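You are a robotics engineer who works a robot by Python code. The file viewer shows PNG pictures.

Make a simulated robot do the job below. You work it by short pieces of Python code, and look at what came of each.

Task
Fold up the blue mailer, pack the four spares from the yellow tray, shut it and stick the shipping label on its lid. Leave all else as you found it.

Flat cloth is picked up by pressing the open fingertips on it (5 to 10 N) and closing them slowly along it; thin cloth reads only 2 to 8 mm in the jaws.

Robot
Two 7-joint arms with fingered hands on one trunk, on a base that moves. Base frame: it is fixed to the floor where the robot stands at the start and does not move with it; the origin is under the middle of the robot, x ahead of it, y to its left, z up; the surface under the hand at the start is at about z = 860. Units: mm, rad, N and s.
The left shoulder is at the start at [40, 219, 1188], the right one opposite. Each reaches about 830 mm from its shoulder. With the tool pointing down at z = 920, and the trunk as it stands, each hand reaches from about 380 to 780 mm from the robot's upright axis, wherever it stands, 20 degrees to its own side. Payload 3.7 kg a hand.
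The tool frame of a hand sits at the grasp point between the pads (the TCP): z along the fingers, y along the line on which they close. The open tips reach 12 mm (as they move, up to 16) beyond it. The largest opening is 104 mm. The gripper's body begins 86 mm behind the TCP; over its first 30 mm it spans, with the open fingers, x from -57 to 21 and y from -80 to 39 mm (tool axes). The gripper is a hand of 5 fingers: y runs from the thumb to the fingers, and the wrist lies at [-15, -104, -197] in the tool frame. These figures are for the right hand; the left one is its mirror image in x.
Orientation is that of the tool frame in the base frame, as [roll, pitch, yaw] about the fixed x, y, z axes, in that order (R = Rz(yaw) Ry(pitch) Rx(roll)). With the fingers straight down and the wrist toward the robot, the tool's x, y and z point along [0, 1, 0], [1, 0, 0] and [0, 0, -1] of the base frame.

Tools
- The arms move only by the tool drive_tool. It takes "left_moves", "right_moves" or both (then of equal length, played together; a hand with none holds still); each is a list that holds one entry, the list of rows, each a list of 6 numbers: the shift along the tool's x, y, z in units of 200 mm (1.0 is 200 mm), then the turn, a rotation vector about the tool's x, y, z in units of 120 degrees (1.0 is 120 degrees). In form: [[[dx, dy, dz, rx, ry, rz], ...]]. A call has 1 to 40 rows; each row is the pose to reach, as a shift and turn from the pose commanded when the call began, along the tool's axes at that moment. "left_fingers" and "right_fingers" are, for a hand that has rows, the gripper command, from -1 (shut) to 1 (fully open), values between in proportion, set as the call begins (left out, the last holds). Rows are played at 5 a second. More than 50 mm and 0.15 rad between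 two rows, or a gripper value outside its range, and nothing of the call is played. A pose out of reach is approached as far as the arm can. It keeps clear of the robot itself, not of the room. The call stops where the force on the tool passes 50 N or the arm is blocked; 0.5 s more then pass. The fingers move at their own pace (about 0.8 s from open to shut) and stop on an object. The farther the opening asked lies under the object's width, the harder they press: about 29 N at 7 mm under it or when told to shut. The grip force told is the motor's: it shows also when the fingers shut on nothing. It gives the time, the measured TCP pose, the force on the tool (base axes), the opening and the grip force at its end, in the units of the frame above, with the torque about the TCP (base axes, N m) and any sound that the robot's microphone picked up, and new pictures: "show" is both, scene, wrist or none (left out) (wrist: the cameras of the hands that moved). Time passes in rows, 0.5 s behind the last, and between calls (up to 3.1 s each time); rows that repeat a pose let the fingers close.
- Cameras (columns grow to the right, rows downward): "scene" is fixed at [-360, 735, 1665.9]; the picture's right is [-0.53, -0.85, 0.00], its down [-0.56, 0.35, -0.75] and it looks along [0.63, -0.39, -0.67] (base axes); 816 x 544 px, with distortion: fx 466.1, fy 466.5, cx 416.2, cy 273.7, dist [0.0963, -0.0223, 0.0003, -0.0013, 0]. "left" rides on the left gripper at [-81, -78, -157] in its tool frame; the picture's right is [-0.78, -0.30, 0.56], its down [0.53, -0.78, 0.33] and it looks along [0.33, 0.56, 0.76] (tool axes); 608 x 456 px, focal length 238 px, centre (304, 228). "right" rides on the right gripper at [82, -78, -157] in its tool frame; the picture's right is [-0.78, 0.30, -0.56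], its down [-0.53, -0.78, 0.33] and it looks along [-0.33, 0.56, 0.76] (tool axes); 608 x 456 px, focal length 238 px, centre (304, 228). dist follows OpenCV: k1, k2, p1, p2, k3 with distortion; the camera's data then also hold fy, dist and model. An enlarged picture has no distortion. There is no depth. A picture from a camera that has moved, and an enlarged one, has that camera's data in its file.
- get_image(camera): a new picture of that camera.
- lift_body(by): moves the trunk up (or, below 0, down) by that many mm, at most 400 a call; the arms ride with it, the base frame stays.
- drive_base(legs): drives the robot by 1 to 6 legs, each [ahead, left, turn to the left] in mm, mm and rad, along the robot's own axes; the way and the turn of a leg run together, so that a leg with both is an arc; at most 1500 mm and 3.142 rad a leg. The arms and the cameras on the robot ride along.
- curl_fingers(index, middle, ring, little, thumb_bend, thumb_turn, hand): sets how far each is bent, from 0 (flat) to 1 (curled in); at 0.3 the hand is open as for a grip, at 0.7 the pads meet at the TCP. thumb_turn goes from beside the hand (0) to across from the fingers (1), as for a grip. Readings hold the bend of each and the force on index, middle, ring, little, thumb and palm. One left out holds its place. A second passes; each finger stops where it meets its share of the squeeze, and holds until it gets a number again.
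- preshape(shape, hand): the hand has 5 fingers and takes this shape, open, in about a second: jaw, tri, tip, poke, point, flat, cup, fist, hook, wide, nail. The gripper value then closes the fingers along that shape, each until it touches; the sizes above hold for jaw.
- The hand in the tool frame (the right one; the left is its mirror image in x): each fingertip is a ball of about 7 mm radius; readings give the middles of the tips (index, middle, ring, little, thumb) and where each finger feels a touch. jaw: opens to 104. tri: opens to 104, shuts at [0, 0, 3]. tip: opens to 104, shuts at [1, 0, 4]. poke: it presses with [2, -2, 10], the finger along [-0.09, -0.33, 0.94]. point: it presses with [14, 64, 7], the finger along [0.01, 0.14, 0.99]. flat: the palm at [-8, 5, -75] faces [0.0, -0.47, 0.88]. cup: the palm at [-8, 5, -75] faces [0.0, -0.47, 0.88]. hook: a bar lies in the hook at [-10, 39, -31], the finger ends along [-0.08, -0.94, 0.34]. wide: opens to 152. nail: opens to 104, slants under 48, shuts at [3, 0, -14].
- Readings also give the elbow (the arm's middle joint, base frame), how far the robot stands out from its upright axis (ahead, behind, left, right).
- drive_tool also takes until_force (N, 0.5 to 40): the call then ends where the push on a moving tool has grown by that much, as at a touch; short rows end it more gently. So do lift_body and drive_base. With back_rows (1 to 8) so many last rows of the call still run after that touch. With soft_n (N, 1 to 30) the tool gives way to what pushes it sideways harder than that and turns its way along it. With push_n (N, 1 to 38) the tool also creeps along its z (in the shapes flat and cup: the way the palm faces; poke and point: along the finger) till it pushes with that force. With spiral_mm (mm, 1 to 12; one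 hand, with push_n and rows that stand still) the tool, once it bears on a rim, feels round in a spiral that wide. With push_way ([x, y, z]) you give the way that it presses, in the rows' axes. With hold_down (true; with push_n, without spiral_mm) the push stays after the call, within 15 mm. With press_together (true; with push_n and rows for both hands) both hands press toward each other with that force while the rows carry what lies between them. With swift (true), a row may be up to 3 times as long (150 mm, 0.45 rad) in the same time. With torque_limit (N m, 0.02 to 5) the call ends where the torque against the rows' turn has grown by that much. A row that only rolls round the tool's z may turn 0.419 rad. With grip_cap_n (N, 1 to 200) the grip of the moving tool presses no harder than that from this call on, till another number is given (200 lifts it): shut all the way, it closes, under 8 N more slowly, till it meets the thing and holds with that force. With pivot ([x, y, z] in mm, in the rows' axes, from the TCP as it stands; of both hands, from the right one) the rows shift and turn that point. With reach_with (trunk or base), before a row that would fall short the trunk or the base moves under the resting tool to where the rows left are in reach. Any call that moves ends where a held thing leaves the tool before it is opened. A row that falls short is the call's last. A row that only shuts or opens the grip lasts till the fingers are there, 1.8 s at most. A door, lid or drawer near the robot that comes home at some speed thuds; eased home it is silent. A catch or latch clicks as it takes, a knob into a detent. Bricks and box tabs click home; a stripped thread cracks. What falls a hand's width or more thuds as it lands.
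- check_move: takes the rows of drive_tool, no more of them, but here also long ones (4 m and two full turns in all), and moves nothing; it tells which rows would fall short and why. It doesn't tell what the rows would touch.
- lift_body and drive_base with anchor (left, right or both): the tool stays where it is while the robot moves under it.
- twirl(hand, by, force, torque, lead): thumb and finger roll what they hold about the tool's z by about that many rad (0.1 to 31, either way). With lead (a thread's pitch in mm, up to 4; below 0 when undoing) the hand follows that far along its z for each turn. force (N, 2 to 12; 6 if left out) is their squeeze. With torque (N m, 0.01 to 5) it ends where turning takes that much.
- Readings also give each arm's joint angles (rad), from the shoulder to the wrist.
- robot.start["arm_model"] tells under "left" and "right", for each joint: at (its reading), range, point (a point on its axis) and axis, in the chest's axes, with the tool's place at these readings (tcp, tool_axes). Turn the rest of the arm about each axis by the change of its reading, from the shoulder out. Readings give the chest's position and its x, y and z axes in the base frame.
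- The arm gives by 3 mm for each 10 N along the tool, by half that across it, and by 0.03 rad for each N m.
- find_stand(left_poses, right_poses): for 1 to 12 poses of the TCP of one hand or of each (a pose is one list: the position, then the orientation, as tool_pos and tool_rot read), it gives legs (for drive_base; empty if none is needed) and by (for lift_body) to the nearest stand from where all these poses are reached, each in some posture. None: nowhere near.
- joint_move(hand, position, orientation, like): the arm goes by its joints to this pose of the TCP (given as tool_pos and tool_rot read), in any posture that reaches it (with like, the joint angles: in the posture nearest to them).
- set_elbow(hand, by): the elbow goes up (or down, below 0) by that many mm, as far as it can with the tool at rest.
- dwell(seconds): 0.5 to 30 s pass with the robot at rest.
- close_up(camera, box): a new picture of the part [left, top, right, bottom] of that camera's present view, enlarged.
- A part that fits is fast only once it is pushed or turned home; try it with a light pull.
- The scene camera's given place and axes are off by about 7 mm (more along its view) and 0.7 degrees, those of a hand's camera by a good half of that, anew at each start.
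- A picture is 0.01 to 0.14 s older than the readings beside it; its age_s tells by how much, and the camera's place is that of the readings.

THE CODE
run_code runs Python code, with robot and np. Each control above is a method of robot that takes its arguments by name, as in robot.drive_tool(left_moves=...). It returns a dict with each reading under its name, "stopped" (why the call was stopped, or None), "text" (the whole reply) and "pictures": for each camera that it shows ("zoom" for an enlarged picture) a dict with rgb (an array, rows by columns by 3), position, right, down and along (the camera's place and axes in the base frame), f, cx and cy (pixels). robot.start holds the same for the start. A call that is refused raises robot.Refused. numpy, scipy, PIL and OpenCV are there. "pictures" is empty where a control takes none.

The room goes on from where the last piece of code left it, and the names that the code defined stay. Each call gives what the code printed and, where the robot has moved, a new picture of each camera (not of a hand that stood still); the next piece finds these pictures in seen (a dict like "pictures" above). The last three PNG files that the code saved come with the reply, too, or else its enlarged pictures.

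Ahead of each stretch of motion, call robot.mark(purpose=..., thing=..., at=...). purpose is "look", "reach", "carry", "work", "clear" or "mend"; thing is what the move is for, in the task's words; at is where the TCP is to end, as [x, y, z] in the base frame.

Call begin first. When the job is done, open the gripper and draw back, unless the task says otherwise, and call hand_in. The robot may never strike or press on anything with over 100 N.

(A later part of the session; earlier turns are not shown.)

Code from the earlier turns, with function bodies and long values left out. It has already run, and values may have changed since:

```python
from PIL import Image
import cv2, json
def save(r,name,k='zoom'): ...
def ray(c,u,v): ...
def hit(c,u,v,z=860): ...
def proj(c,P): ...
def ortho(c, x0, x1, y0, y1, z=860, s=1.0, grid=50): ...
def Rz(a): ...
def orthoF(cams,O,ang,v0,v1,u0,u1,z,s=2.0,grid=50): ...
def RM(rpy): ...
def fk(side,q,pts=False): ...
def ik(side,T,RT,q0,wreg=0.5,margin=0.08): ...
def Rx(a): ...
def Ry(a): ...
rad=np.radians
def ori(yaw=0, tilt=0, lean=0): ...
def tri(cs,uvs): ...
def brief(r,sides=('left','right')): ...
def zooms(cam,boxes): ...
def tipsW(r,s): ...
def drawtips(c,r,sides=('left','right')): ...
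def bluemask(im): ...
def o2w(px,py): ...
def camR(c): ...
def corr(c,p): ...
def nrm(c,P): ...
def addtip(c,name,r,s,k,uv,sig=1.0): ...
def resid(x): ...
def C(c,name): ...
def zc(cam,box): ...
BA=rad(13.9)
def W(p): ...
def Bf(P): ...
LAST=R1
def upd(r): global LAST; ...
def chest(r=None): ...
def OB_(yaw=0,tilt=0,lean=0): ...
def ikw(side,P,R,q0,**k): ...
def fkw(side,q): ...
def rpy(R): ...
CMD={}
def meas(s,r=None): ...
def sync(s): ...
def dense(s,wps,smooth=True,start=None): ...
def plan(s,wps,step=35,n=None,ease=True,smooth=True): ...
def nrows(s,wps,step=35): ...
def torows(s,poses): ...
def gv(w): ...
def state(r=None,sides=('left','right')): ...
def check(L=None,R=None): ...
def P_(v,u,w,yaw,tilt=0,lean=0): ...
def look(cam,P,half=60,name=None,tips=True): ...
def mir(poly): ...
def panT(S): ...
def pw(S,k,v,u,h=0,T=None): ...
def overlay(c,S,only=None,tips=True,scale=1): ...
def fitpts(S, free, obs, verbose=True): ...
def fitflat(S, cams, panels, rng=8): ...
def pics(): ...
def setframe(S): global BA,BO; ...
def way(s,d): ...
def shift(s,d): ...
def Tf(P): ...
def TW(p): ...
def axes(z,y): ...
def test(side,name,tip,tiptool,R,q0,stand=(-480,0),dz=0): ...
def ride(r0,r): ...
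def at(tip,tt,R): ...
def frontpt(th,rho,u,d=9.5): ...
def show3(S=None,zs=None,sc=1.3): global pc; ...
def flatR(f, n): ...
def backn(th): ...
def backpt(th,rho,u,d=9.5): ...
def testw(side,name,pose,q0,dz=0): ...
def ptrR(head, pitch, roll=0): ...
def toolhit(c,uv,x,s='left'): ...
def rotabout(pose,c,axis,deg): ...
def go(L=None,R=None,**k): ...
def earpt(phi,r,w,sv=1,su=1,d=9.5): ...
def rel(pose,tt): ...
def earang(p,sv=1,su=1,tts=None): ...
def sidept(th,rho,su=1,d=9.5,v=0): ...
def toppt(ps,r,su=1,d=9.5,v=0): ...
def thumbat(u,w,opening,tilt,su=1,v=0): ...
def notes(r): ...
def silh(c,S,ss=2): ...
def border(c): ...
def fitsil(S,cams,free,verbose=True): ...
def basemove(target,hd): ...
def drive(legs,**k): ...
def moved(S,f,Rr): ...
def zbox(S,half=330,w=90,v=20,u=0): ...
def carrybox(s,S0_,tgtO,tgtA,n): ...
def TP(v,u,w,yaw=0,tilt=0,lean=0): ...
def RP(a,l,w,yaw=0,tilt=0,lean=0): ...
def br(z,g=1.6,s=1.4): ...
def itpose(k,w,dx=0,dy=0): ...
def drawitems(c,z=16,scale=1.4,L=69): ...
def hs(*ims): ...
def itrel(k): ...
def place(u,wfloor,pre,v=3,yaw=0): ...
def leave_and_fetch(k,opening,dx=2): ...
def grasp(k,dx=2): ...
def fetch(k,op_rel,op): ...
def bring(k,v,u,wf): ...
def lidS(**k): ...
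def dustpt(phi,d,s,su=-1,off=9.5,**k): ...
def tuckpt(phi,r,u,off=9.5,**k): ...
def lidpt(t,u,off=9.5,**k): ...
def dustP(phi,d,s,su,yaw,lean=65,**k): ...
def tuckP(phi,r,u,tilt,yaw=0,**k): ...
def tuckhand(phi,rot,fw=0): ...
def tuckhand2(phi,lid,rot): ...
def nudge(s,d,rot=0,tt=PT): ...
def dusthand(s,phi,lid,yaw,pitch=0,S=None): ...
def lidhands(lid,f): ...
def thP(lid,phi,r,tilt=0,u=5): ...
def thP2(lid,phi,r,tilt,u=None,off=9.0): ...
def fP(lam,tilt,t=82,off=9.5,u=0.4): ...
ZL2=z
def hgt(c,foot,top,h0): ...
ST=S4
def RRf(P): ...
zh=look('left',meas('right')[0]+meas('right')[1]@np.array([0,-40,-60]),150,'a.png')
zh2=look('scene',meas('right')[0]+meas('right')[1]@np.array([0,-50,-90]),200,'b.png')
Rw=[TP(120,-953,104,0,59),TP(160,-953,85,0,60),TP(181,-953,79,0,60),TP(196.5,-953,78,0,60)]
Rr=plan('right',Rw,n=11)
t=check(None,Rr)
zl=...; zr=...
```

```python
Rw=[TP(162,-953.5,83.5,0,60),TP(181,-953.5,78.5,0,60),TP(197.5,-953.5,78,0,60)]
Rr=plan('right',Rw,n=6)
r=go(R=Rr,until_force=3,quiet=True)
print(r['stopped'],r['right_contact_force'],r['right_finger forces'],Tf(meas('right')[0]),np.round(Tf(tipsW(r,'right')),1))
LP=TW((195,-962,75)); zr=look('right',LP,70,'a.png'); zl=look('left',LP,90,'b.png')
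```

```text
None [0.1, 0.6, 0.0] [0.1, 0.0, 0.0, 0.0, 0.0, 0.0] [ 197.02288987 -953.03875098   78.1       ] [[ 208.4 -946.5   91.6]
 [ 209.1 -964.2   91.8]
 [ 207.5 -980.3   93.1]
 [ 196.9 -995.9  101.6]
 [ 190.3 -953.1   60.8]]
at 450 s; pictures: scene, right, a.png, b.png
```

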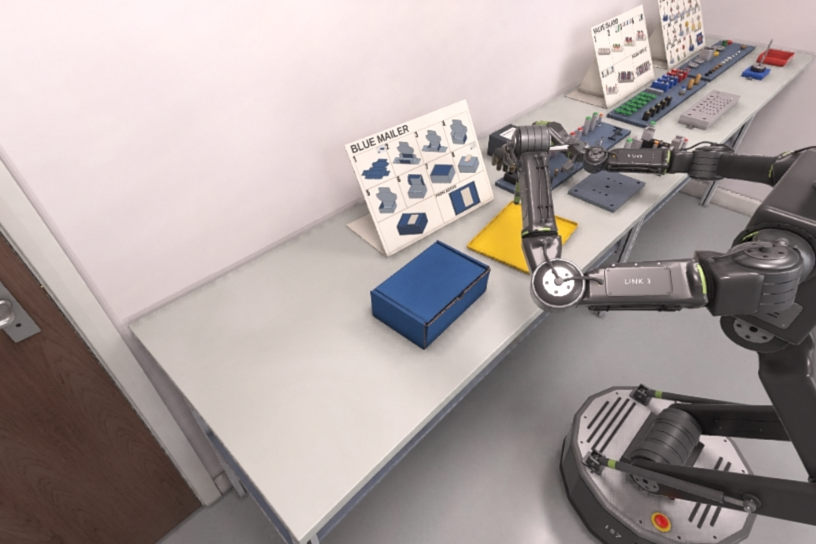

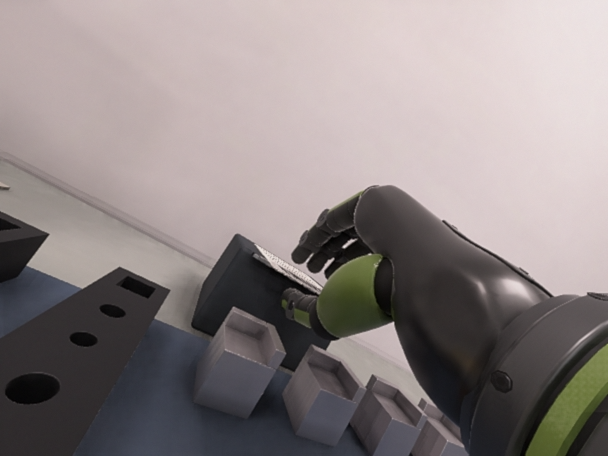

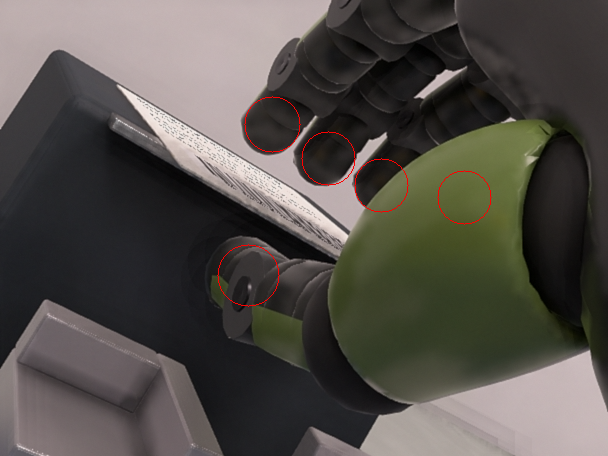

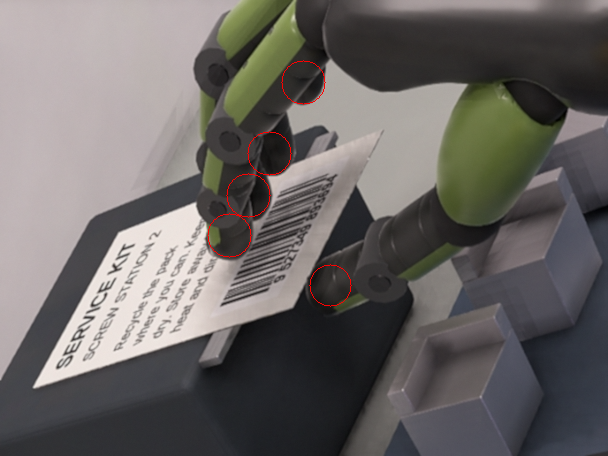

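```python
p=TP(198.5,-953.5,79,0,60)
r=go(R=[p]*4,rw=0,grip_cap_n=10,quiet=True)
def rs(r=None,s='right'):
    r=r or LAST
    print(r['stopped'],'F',np.round(np.array(r[s+'_contact_force'])@Rz(rad(13.9)),1),'T',r[s+'_ft_torque'],'ff',r[s+'_finger forces'],'open',r[s+'_gripper_width'],r[s+'_gripper_force'],'tcp',np.round(Tf(meas(s)[0]),1),[l for l in r['text'].split('\n') if 'sound' in l or 'hear' in l])
    print(np.round(Tf(tipsW(r,s)),1).tolist())
rs()
zr=look('right',LP,70,'a.png'); zl=look('left',LP,90,'b.png')
```

```text
None F [-0.3 -0.9  1.2] T [-0.07, -0.2, -0.01] ff [3.9, 3.7, 3.0, 0.0, 8.6, 0.0] open 0.9 10.1 tcp [ 197.7 -953.1   80.2] []
[[205.7, -948.1, 84.1], [204.5, -963.6, 84.5], [200.9, -982.0, 82.8], [189.7, -996.2, 90.9], [195.2, -952.9, 72.5]]
at 454 s; pictures: scene, right, a.png, b.png
```

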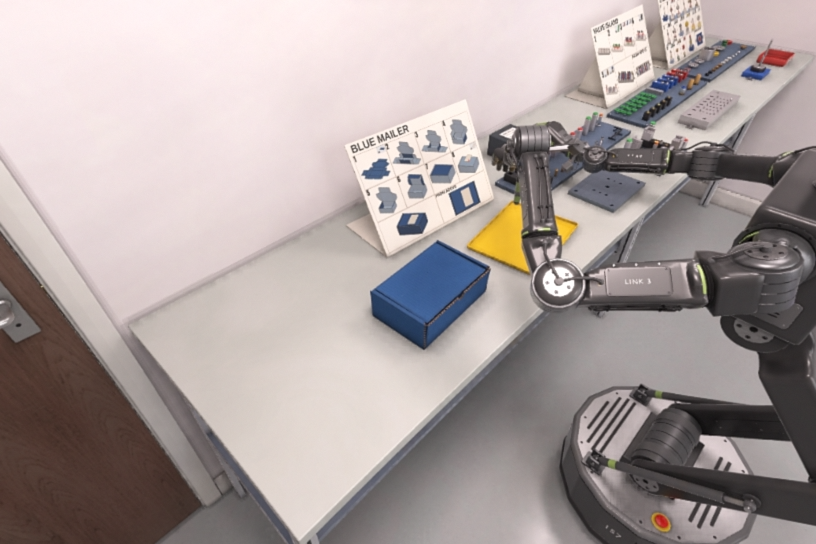

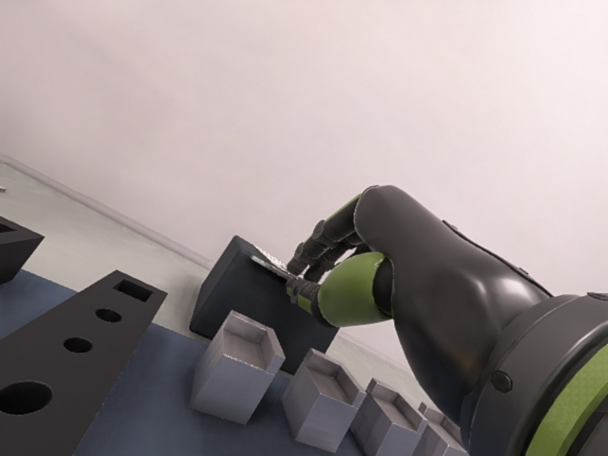

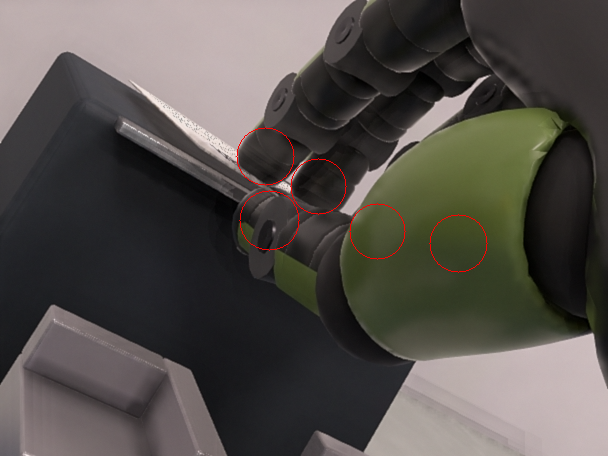

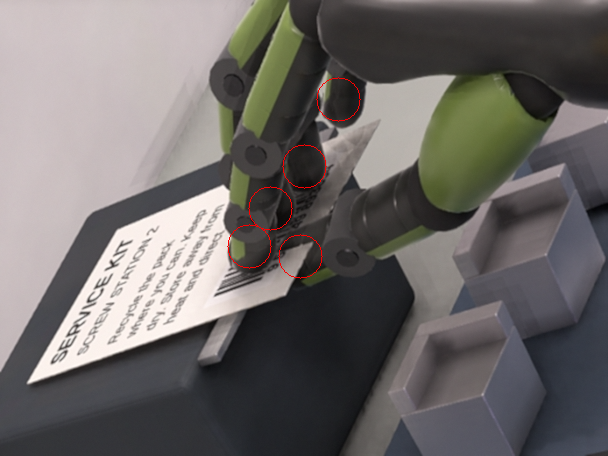

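```python
Rw=[TP(190,-953.5,92,0,60),TP(168,-953.5,118,0,61)]
robot.mark(purpose='carry',thing='shipping label',at=[float(x) for x in TP(60,-953,190)[0]])
r=go(R=plan('right',Rw,n=7),until_force=6,quiet=True); rs()
LP=TW((220,-962,85)); zr=look('right',LP,100,'a.png'); zl=look('left',LP,120,'b.png')
```

```text
None F [ 0.2 -0.1 -0.6] T [0.02, -0.03, 0.0] ff [4.9, 1.1, 1.1, 0.0, 7.0, 0.0] open 0.1 10.1 tcp [ 166.7 -952.4  119. ] []
[[173.0, -945.5, 122.3], [172.3, -963.6, 120.7], [167.3, -979.2, 119.2], [158.2, -995.1, 126.6], [166.5, -950.8, 113.1]]
at 457 s; pictures: scene, right, a.png, b.png
```

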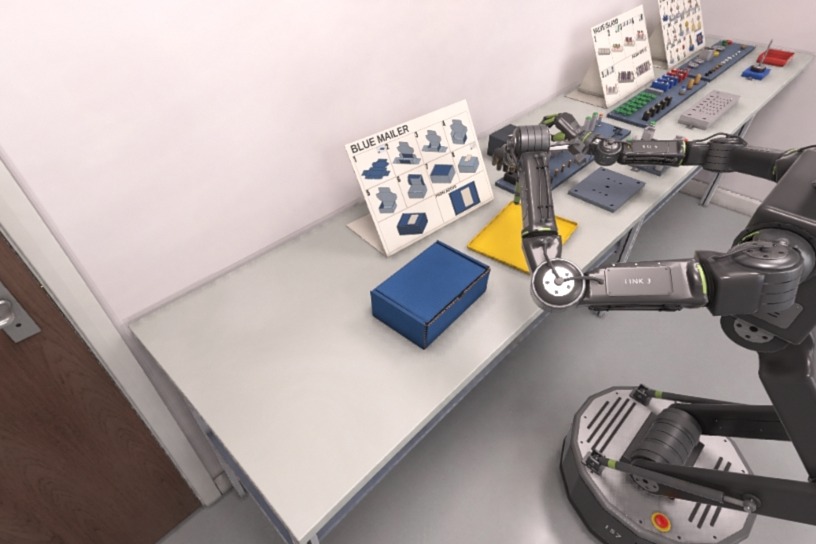

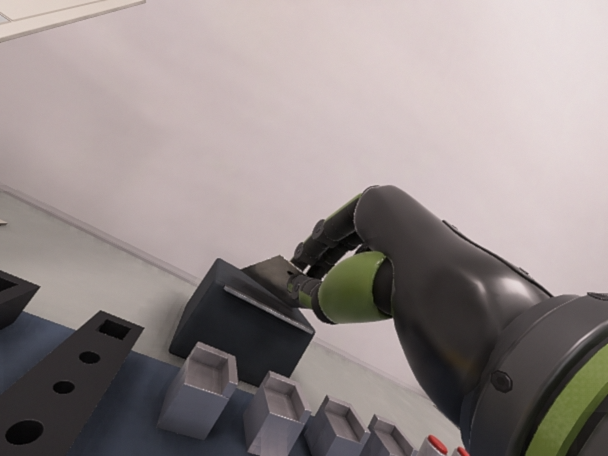

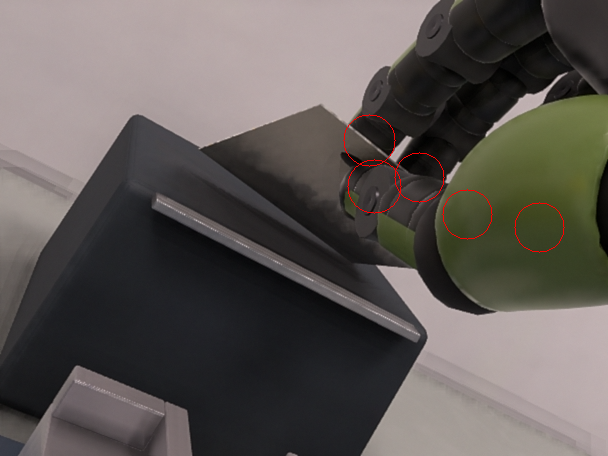

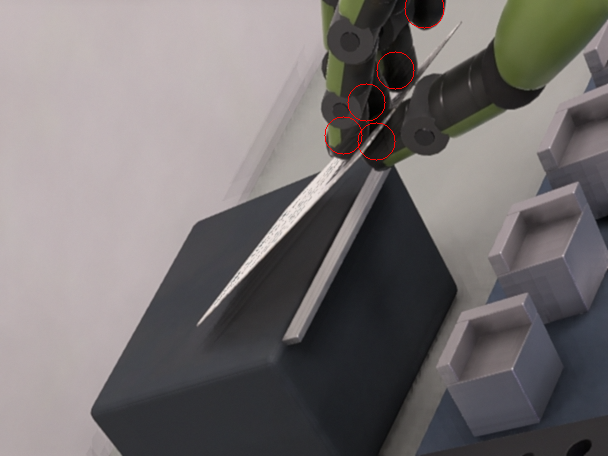

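```python
Pm,Rm=meas('right')
for k,uv in {'FL':[(322,104),(331,178)],'BL':[(201,148),(197,326)]}.items():
    P3,e3=tri([zr,zl],uv); print(k,np.round(Tf(P3),1),np.round(e3,1),'tool',np.round(Rm.T@(P3-Pm),1))
print(LAST['right_fingertips'],LAST.get('right_touch'))
zr2=look('right',Pm+Rm@np.array([0,0,10]),40,'a.png',tips=False); zl2=look('left',Pm+Rm@np.array([0,0,10]),50,'b.png',tips=False)
```

```text
FL [ 169.9 -926.6  122.4] [2.1 2.1] tool [25.8  4.6  1.3]
BL [ 260.3 -926.1   84.8] [0.1 0.1] tool [25.8 15.6 98.5]
[[6.9, 6.0, 4.0], [-11.2, 4.2, 4.0], [-26.8, 0.4, 0.3], [-42.6, 2.4, -11.3], [1.6, -5.3, 2.7]] [[7.2, 1.3, 3.8], [-10.3, -1.8, 4.2], [-27.0, -4.6, 1.0], None, [-1.0, -1.4, 2.2]]
at 459 s; pictures: a.png, b.png
```

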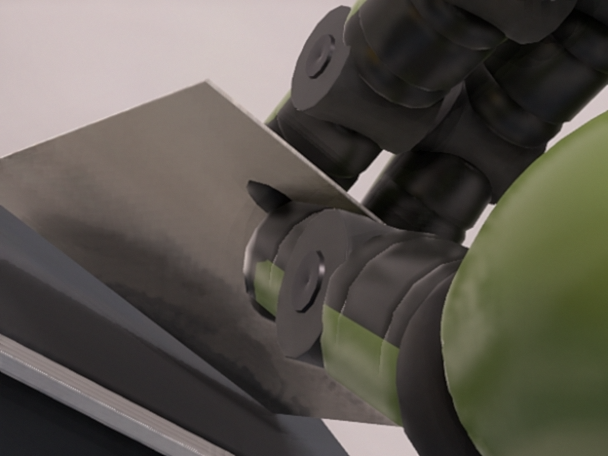

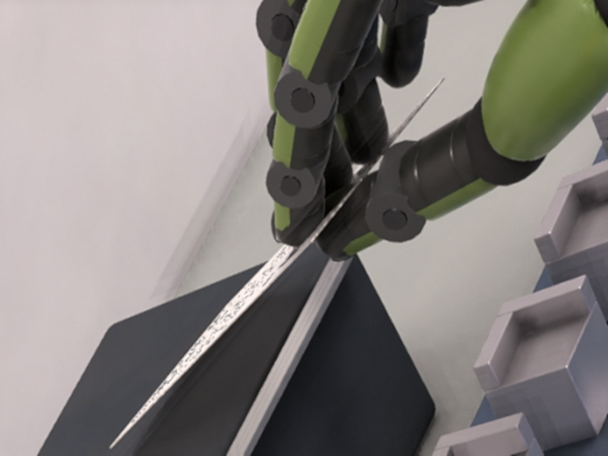

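```python
STAND=(-605,-195)
def virt(pose,stand=STAND):
    # the pose as it would lie if the robot stood at 'stand' (square to the table), moved to the present stand
    x,y,h=LAST['robot x, y, heading']; o=TW((stand[0],stand[1],0)); Q=Rz(h-rad(13.9))
    return (np.array([x,y,860.])+Q@(pose[0]-o),Q@pose[1])
q=np.array(LAST['right_joint angles'])
CAR=P_(-50,-9,170,0,70)
Rw=[TP(140,-945,160,0,63),virt(CAR)]
for nm,p in [('up',Rw[0]),('carry',Rw[1]),('place',virt(P_(-42,-9,108,0,70))),('out',virt(P_(-110,-20,112,0,66)))]:
    q=testw('right',nm,p,q)
check(None,plan('right',Rw+[virt(P_(-42,-9,108,0,70))],step=40))
ql=np.array(LAST['left_joint angles'])
for yaw in (-50,-70,-90):
    ql=testw('left',str(yaw),virt(P_(42,-10,95,yaw,12)),ql)
print(RRf(Rw[1][0]))
```

```text
right up [ 1.12  0.8  -1.22  1.5  -0.6  -0.67  1.81] err 0.0 0.0 elbow [-354. -870.  165.] wrist [-100. -723.  156.]
right carry [ 0.92  0.53 -1.32  2.12 -0.8  -1.36  1.43] err 0.0 0.0 elbow [-335. -800.   93.] wrist [-273. -517.  139.]
right place [ 0.84  0.53 -1.39  1.99 -0.95 -1.32  1.59] err 0.0 0.0 elbow [-350. -798.   74.] wrist [-265. -517.   77.]
right out [ 0.77  0.6  -1.42  2.25 -0.92 -1.46  1.45] err 0.0 0.0 elbow [-372. -818.   68.] wrist [-334. -528.   97.]
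every row is in reach
right fingertips at the last pose, as now bent (base frame): [[387.0, -198.0, 971.0], [390.0, -215.0, 969.0], [391.0, -231.0, 969.0], [386.0, -250.0, 974.0], [383.0, -205.0, 962.0]]
left -50 [ 1.29  0.22 -1.05  1.23  1.09 -1.03  0.06] err 0.0 0.0 elbow [-226. -170.  183.] wrist [ -41. -382.  266.]
left -70 [ 1.29  0.14 -0.91  0.97  1.4  -1.14 -0.55] err 0.0 0.0 elbow [-223. -194.  187.] wrist [   4. -362.  266.]
left -90 [ 1.44 -0.06 -0.79  0.41  1.57 -1.38 -1.17] err 0.0 0.0 elbow [-219. -256.  233.] wrist [  54. -358.  266.]
[531.0148478  -49.47378983 170.        ]
at 461 s; pictures: scene
```

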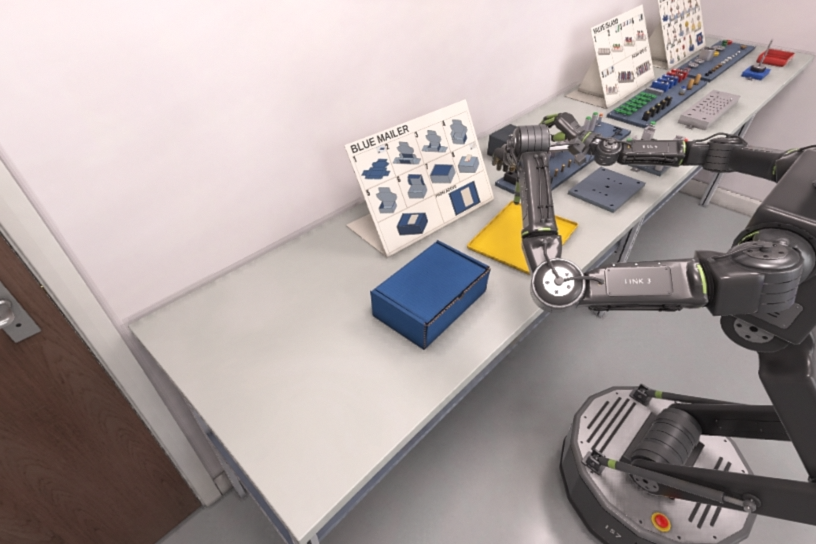

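```python
Rr=plan('right',Rw,n=12)
robot.mark(purpose='carry',thing='shipping label',at=[float(x) for x in CAR[0]])
r=go(R=Rr,quiet=True); rs()
Pm,Rm=meas('right')
zr=look('right',Pm+Rm@np.array([-10,0,45]),90,'a.png'); zl=look('left',Pm+Rm@np.array([-10,0,45]),90,'b.png'); zs=look('scene',Pm+Rm@np.array([-10,0,45]),130,'c.png')
```

```text
None F [0.5 0.6 0.7] T [-0.04, 0.02, -0.02] ff [5.0, 1.6, 0.9, 0.0, 7.4, 0.1] open 0.1 10.1 tcp [ -50.2 -735.   170.1] []
[[-44.9, -727.7, 174.4], [-45.4, -745.6, 171.4], [-49.6, -761.0, 171.2], [-57.3, -779.6, 176.7], [-50.1, -734.8, 163.5]]
at 466 s; pictures: scene, right, a.png, b.png, c.png
```

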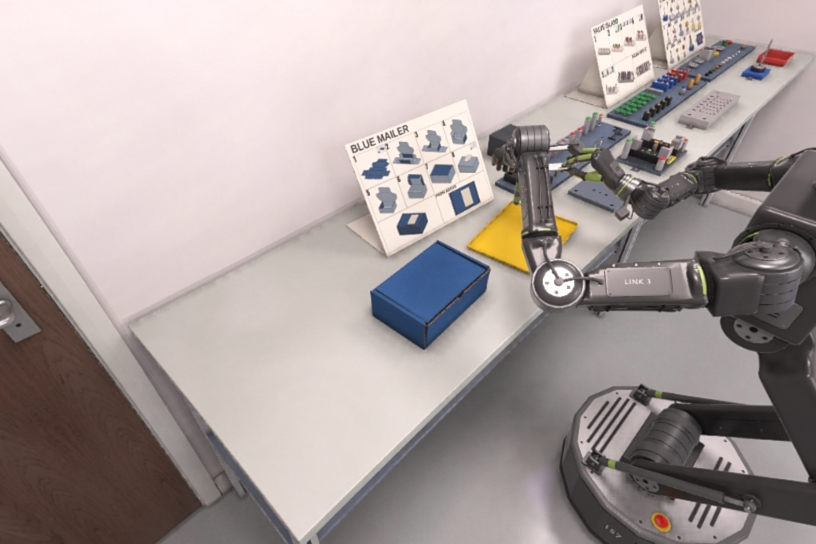

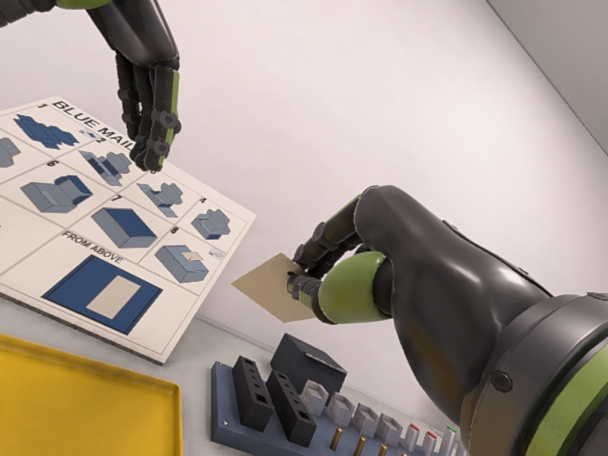

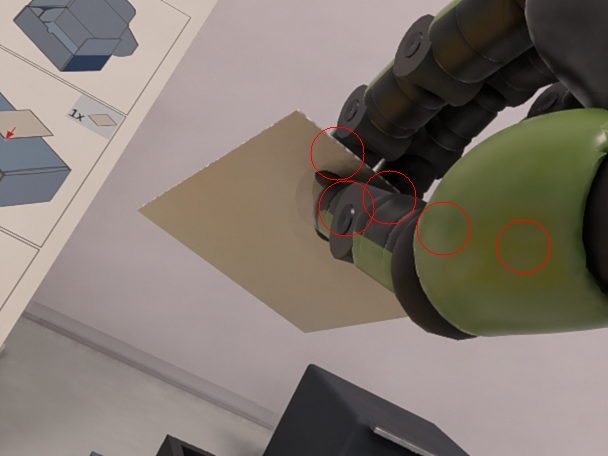

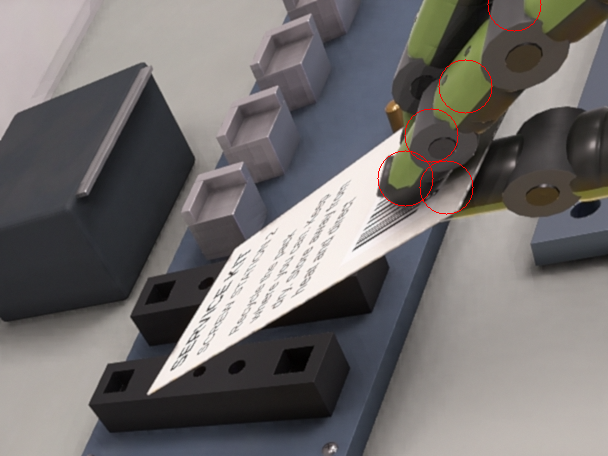

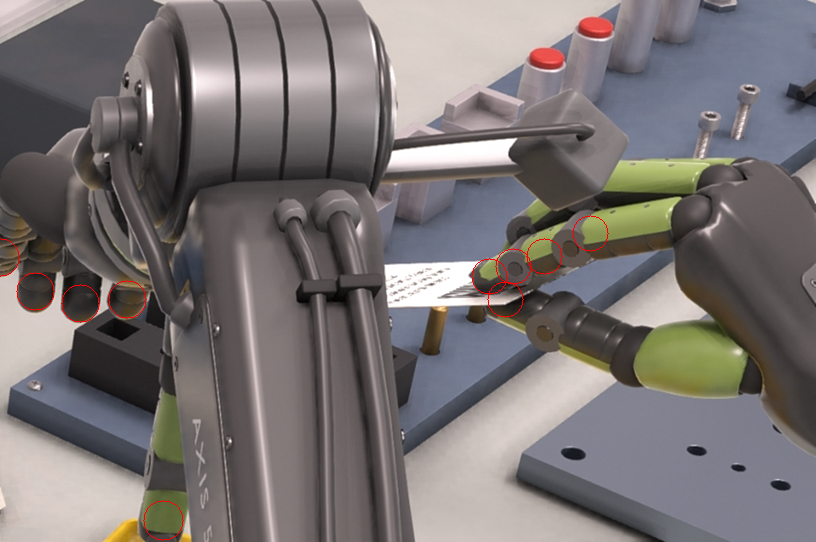

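```python
LT={}
for k,cs,uv in [('FL',[zr,zl],[(298,110),(455,215)]),('BL',[zr,zl],[(138,210),(149,393)]),('BR',[zr,zl],[(306,332),(232,253)])]:
    P3,e3=tri(cs,uv); LT[k]=Rm.T@(P3-Pm); print(k,np.round(Tf(P3),1),np.round(e3,1),'tool',np.round(LT[k],1))
print(np.linalg.norm(LT['FL']-LT['BL']),np.linalg.norm(LT['BR']-LT['BL']))
leg=basemove(TW((STAND[0],STAND[1],0)),rad(13.9)); print(leg)
r,f,Rr_=drive([leg]); rs()
x,y,h=r['robot x, y, heading']; print('robot',Tf((x,y,860)),np.degrees(h)); state()
Pm,Rm=meas('right')
zr=look('right',Pm+Rm@np.array([-10,-20,55]),130,'a.png'); zl=look('left',Pm+Rm@np.array([-10,-20,55]),150,'b.png'); zs=look('scene',Pm+Rm@np.array([-10,-30,45]),200,'c.png')
```

```text
FL [ -61.6 -709.   176.2] [0.2 0.2] tool [ 26.7   2.5 -11.1]
BL [  42.2 -703.6  134.3] [0.3 0.3] tool [ 24.9  -1.7 100.9]
BR [  43.7 -777.9  123.4] [0.5 0.5] tool [-49.3 -13.1 101.2]
112.03508289390861 75.07699335897226
[-24.648591698127667, 493.84220150812683, -0.005399233972788187]
None F [0.3 0.7 0.1] T [-0.02, -0.01, 0.02] ff [5.7, 0.9, 0.8, 0.0, 7.7, 0.0] open 0.1 9.6 tcp [ -77.4 -242.8  167.8] []
[[-72.8, -238.3, 170.9], [-73.9, -253.3, 169.5], [-76.7, -268.8, 168.9], [-84.4, -287.4, 174.3], [-77.3, -242.7, 161.2]]
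robot [-607.50729704 -192.80574173    0.        ] 14.209353319244416
stopped: None | t 470.8 | chest z 1119.7 | []
  left tcp [ -7.1 191.  189.4] F [ 0.1 -0.3  0.4] open 95.2 ff [0.1, 0.0, 0.0, 0.0, 0.1, 0.0] q [ 1.3   0.69 -0.79  1.6   1.36 -1.36 -0.02]
     idx [ 27.3 144.3 197. ] mid [ 39.9 155.  195.3] thumb [-45.8 233.9 178.6]
  right tcp [-53.3  -7.2 167.8] F [0.3 0.6 0.1] open 0.1 ff [5.7, 0.9, 0.8, 0.0, 7.7, 0.0] q [ 0.96  0.55 -1.37  2.15 -0.78 -1.4   1.46]
     idx [-48.5  -2.9 170.9] mid [-50.4 -17.8 169.5] thumb [-53.2  -7.  161.2]
at 471 s; pictures: scene, right, left, a.png, b.png, c.png
```

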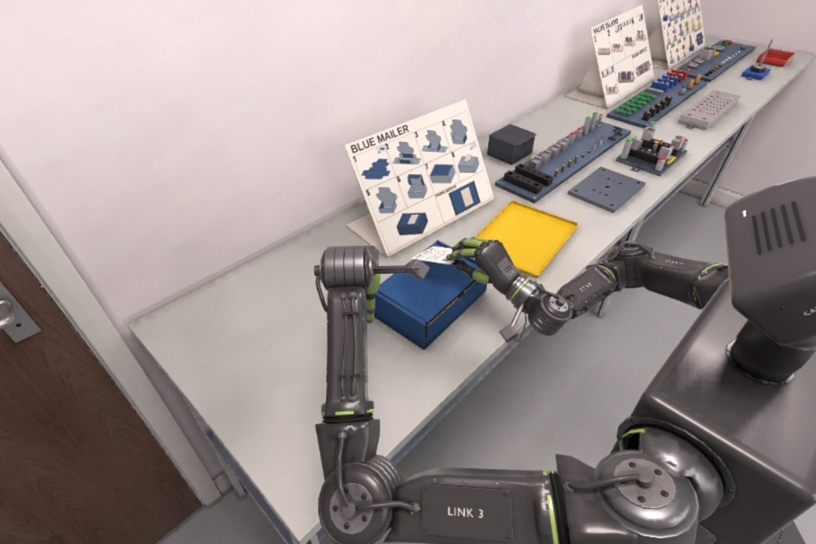

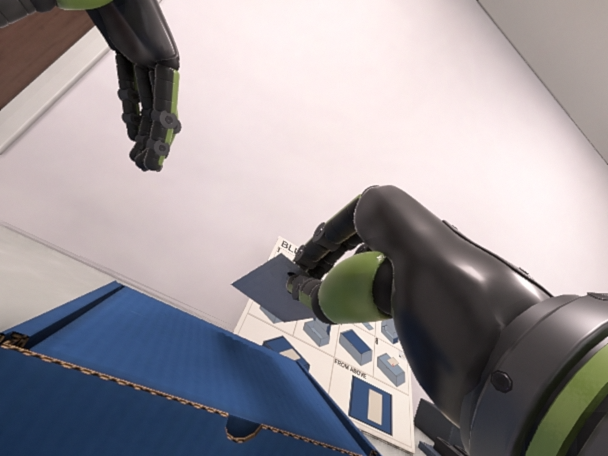

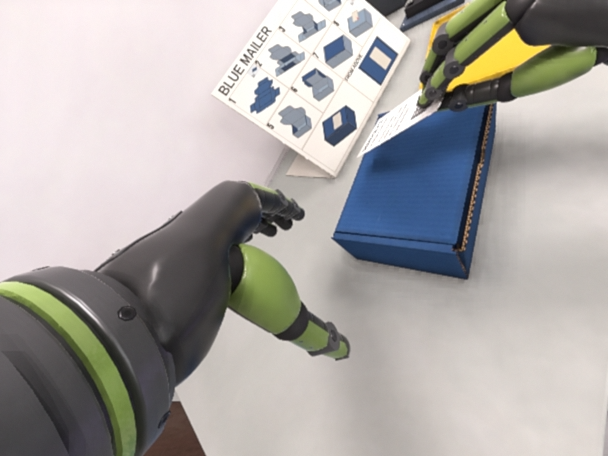

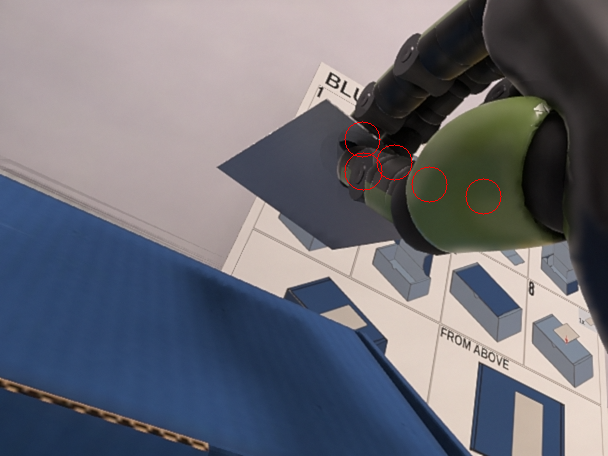

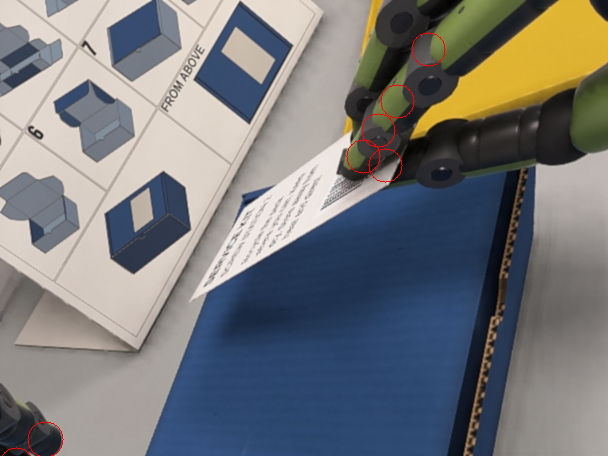

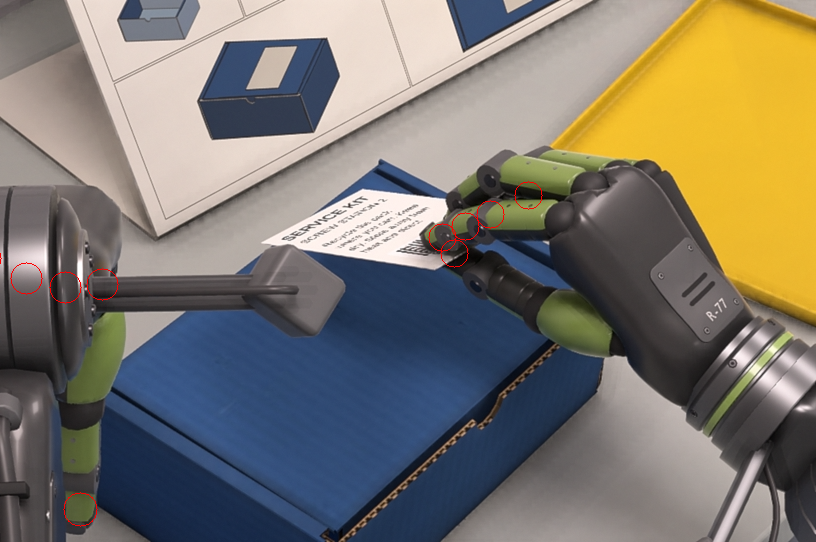

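```python
for k,cs,uv in [('FL',[zr,zl,zs],[(327,99),(388,186),(438,268)]),('BL',[zr,zl,zs],[(217,167),(190,302),(262,242)]),('BR',[zr,zs],[(330,249),(362,189)])]:
    P3,e3=tri(cs,uv); print(k,np.round(Bf(P3),1),np.round(e3,1),'tool',np.round(Rm.T@(P3-Pm),1))
pc=pics()
zs2=zbox(ST,half=190,w=60,v=0)
S5=fitsil(ST,[zs2,pc['left'],pc['right']],['x','y','a'])
def toolx(c,uv,x0):
    d=Rm.T@ray(c,*uv); p=Rm.T@(np.array(c['position'])-Pm); return np.round(p+d*(x0-p[0])/d[0],1)
zl3=look('left',Pm+Rm@np.array([0,-35,-50]),100,'a.png')
zs3=look('scene',Pm+Rm@np.array([0,-35,-50]),130,None)
im=zs3['rgb'].copy(); il=drawtips(zl3,LAST)
for c,I in ((zs3,im),(zl3,il)):
    for yy in (0,-20,-40,-60,-80):
        for zz in (0,-20,-40,-60,-80,-100):
            uv=proj(c,Pm+Rm@np.array([0,yy,zz])); cv2.circle(I,tuple(int(a) for a in uv),3,(255,0,0),-1); cv2.putText(I,f'{yy},{zz}',(int(uv[0])+3,int(uv[1])-3),0,.33,(255,255,0),1)
Image.fromarray(il).save('a.png'); Image.fromarray(im).save('b.png')
```

```text
FL [-62.9  21.  175. ] [0.2 0.9 1.1] tool [ 28.3   3.5 -11.1]
BL [ 42.9  21.1 132.4] [0.2 0.8 0.7] tool [ 26.8  -0.3 102.8]
BR [ 40.1 -53.6 122.2] [0.4 0.4] tool [-47.9 -10.9 102.7]
fit {'x': 280.1, 'y': 285.0, 'a': 17.6} n 554 inliers 0.38
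at 476 s; pictures: a.png, b.png
```

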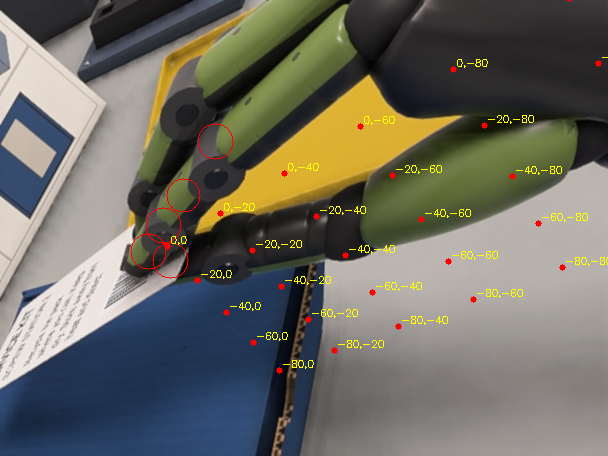

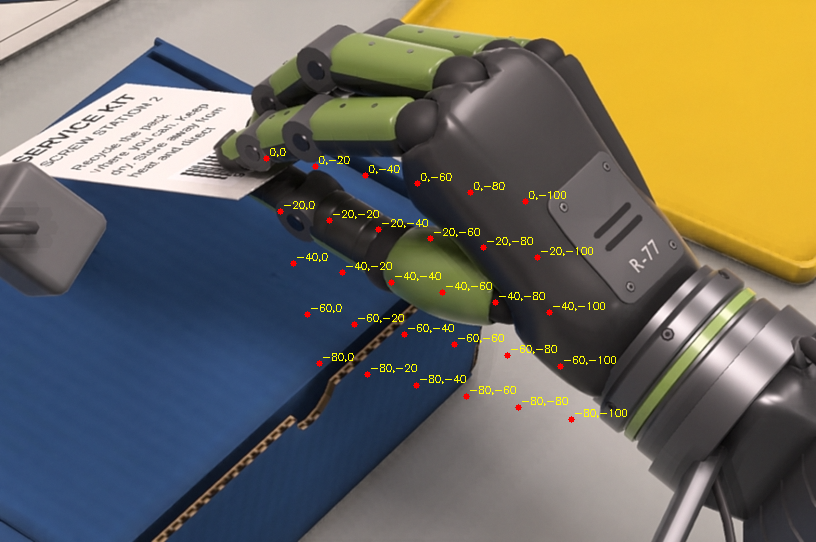

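```python
FLt=np.array([27.5,3.0,-11.1]); BLt=np.array([25.9,-1.0,101.8]); BRt=np.array([-48.6,-12.0,102.0])
eu=(BLt-BRt)/np.linalg.norm(BLt-BRt); ev=BLt-FLt; ev-=eu*(ev@eu); ev/=np.linalg.norm(ev); At=np.c_[ev,eu,np.cross(ev,eu)]
FE=(BLt+BRt)/2
def labP(v,u,w,sl):
    s=rad(sl); Ab=np.c_[[np.cos(s),0,-np.sin(s)],[0,1,0],[np.sin(s),0,np.cos(s)]]
    return at((v,u,w),FE,Rz(BA)@Ab@At.T)
pR=labP(55.5,-20,86,22)
print(np.round(Bf(pR[0]),1),[np.round(rel(pR,t),1).tolist() for t in (FLt,BLt,BRt,(0,-39,-40),(0,-33,-30),(0,-48,-60),(82,-78,-157))])
ILo=np.array([-6.2,58.0,2.6]); MLo=np.array([10.8,58.3,4.1])
RL=OB_(-55,-5,0)
for ln in (-6,0,6):
    p=at((40,-25,92),ILo,OB_(-55,-5,ln)); print(ln,[np.round(rel(p,t),1).tolist() for t in (ILo,MLo,(27.4,60.1,-0.1),(0,-58.8,0.8),(-81,-78,-157))])
```

```text
[-38.5  -7.6 125.5] [[-49.2, 20.1, 128.3], [55.5, 17.7, 86.0], [55.5, -57.7, 86.0], [-89.4, -13.1, 103.0], [-77.9, -12.3, 105.2], [-111.2, -14.4, 101.6], [-216.4, 62.6, 95.7]]
-6 [[40.0, -25.0, 92.0], [53.8, -15.5, 88.7], [68.9, -7.6, 91.0], [-20.6, 74.4, 103.3], [-76.0, 42.2, 269.7]]
0 [[40.0, -25.0, 92.0], [54.0, -15.4, 90.5], [68.9, -7.6, 94.5], [-21.6, 73.7, 104.0], [-91.0, 31.7, 262.8]]
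6 [[40.0, -25.0, 92.0], [54.1, -15.3, 92.3], [68.5, -7.9, 98.0], [-22.6, 73.0, 104.6], [-105.3, 21.7, 254.1]]
at 476 s; pictures: none, as the robot has not moved
```

```python
RLt=OB_(-55,-5,6)
pL=at((35,-26,116),ILo,RLt)
Lw=[at((32,40,160),ILo,OB_(-52,0,4)),pL]
Lr=plan('left',Lw,n=10); Rr=plan('right',[labP(54,-20,100,22),pR],n=8); Rr=Rr+[Rr[-1]]*2
for a,b in zip(Lr,Rr): print(np.round(rel(a,ILo)),np.round(rel(b,FE)))
t=check(Lr,Rr)
if 'every row' in t:
    robot.mark(purpose='carry',thing='shipping label',at=[float(x) for x in pR[0]])
    r=go(L=Lr,R=Rr)
    LP=W((15,-20,95)); zr=look('right',LP,110,'a.png'); zl=look('left',LP,110,'b.png'); zs=look('scene',LP,150,'c.png')
```

```text
[ 31. 133. 195.] [ 44. -16. 127.]
[ 31. 116. 190.] [ 46. -17. 123.]
[ 31.  96. 184.] [ 49. -18. 119.]
[ 31.  75. 176.] [ 51. -19. 112.]
[ 32.  55. 167.] [ 53. -19. 106.]
[ 32.  34. 157.] [ 54. -20.  99.]
[ 33.  16. 147.] [ 55. -20.  92.]
[ 34.  -1. 136.] [ 56. -20.  86.]
[ 34. -15. 125.] [ 56. -20.  86.]
[ 35. -26. 116.] [ 56. -20.  86.]
every row is in reach
left fingertips at the last pose, as now bent (base frame): [[318.0, 269.0, 976.0], [329.0, 282.0, 976.0], [341.0, 294.0, 982.0], [347.0, 305.0, 1003.0], [229.0, 344.0, 988.0]]
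right fingertips at the last pose, as now bent (base frame): [[248.0, 273.0, 987.0], [252.0, 258.0, 989.0], [255.0, 241.0, 991.0], [249.0, 224.0, 997.0], [245.0, 266.0, 978.0]]
stopped: None | t 481.1 | chest z 1121.4 | []
  left tcp [  2.8  21.3 124.1] F [0.  0.7 0.6] open 95.2 ff [0.1, 0.1, 0.0, 0.0, 0.0, 0.1] q [ 1.42  0.18 -1.06  1.24  1.13 -1.42  0.01]
     idx [ 31.8 -28.9 116. ] mid [ 45.4 -19.3 115.9] thumb [-31.1  69.1 128.6]
  right tcp [-39.5  -8.6 124.6] F [ 0.7 -0.6  0.9] open 0.1 ff [4.9, 1.0, 0.9, 0.1, 6.8, 0.0] q [ 0.94  0.6  -1.44  2.05 -0.87 -1.27  1.5 ]
     idx [-35.8  -1.1 125.4] mid [-35.2 -19.4 128.5] thumb [-38.5  -8.6 117.6]
at 482 s; pictures: scene, right, left, a.png, b.png, c.png
```

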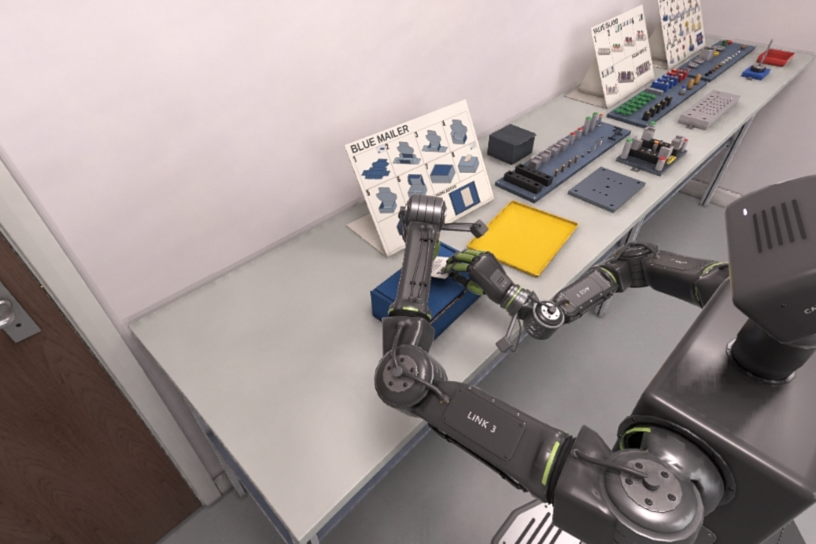

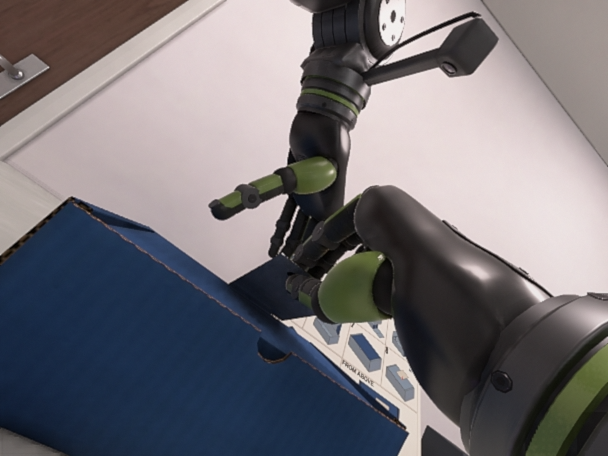

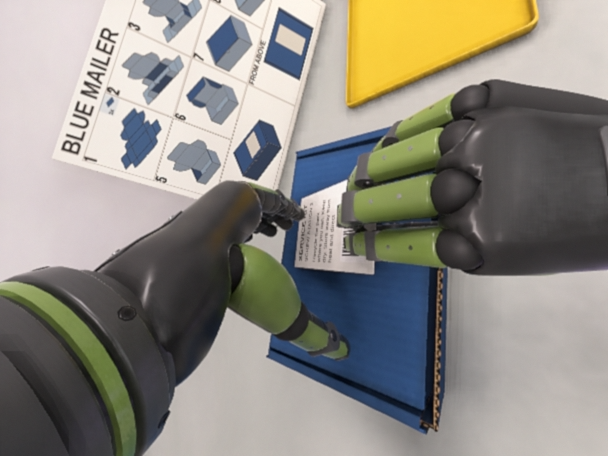

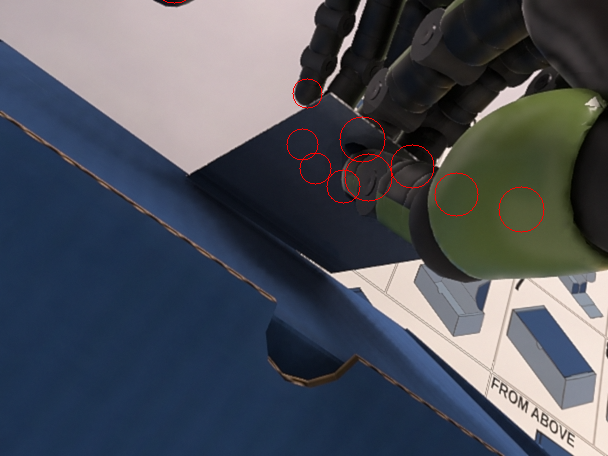

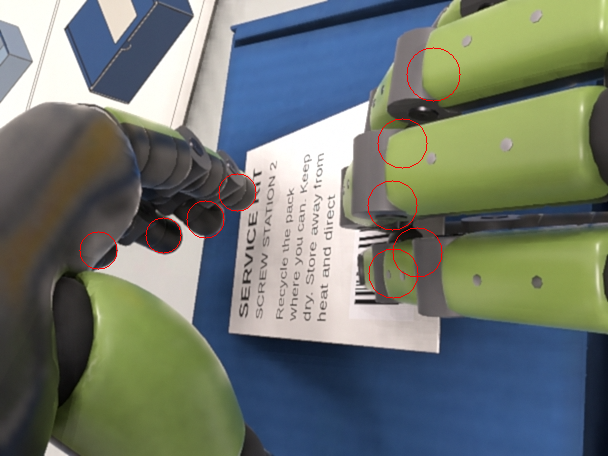

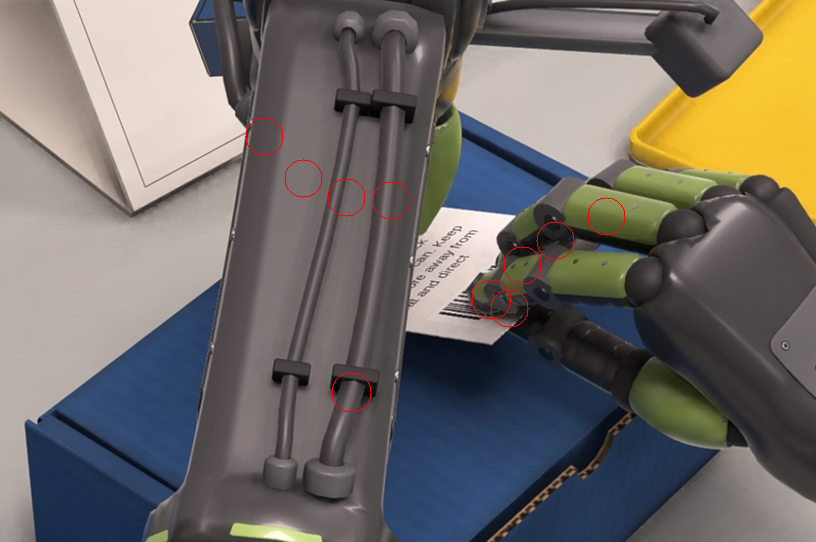

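```python
for k,cs,uv in [('FL',[zr,zl,zs],[(331,93),(439,352),(494,344)]),('BL',[zr,zl],[(186,176),(229,333)]),('BR',[zr,zl],[(332,272),(247,151)])]:
    P3,e3=tri(cs,uv); print(k,np.round(Bf(P3),1),np.round(e3,1))
for k,uv,w in [('lid BR',(234,46),84),('lid back',(194,330),84),('lid right',(400,8),82),('BL',(229,333),85),('BR',(247,151),85)]:
    print(k,np.round(Bf(hit(zl,*uv,860+w)),1))
pc=pics(); 
def ortB(c,w,name,s=3.5,v0=-100,v1=100,u0=-140,u1=140):
    vv,uu=np.meshgrid(np.arange(v1,v0,-1/s),np.arange(u1,u0,-1/s),indexing='ij')
    Pw=np.stack([vv,uu,np.full_like(vv,w)],-1)@Rz(BA).T+W((0,0,0))
    uv=proj(c,Pw.reshape(-1,3)).reshape(vv.shape+(2,)).astype(np.float32)
    im=cv2.remap(c['rgb'],uv[...,0],uv[...,1],cv2.INTER_CUBIC)
    def px(v,u): return (int((u1-u)*s),int((v1-v)*s))
    cv2.rectangle(im,px(57.5,18),px(-57.5,-58),(255,0,0),1); cv2.rectangle(im,px(76.3,107.3),px(-73.2,-107.3),(255,255,0),1)
    Image.fromarray(im).save(name); return im
zl4=zc('left',[230,110,560,440]); _=ortB(zl4,83.5,'a.png')
```

```text
FL [-51.4  18.4 127.5] [0.3 0.4 0.5]
BL [53.7 20.2 83.7] [0. 0.]
BR [ 55.4 -55.5  86.4] [0.2 0.2]
lid BR [  73.9 -108.1   84. ]
lid back [72.8 21.  84. ]
lid right [  -6.8 -109.    82. ]
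BL [52.7 20.3 85. ]
BR [ 56.6 -56.3  85. ]
at 484 s; pictures: a.png
```

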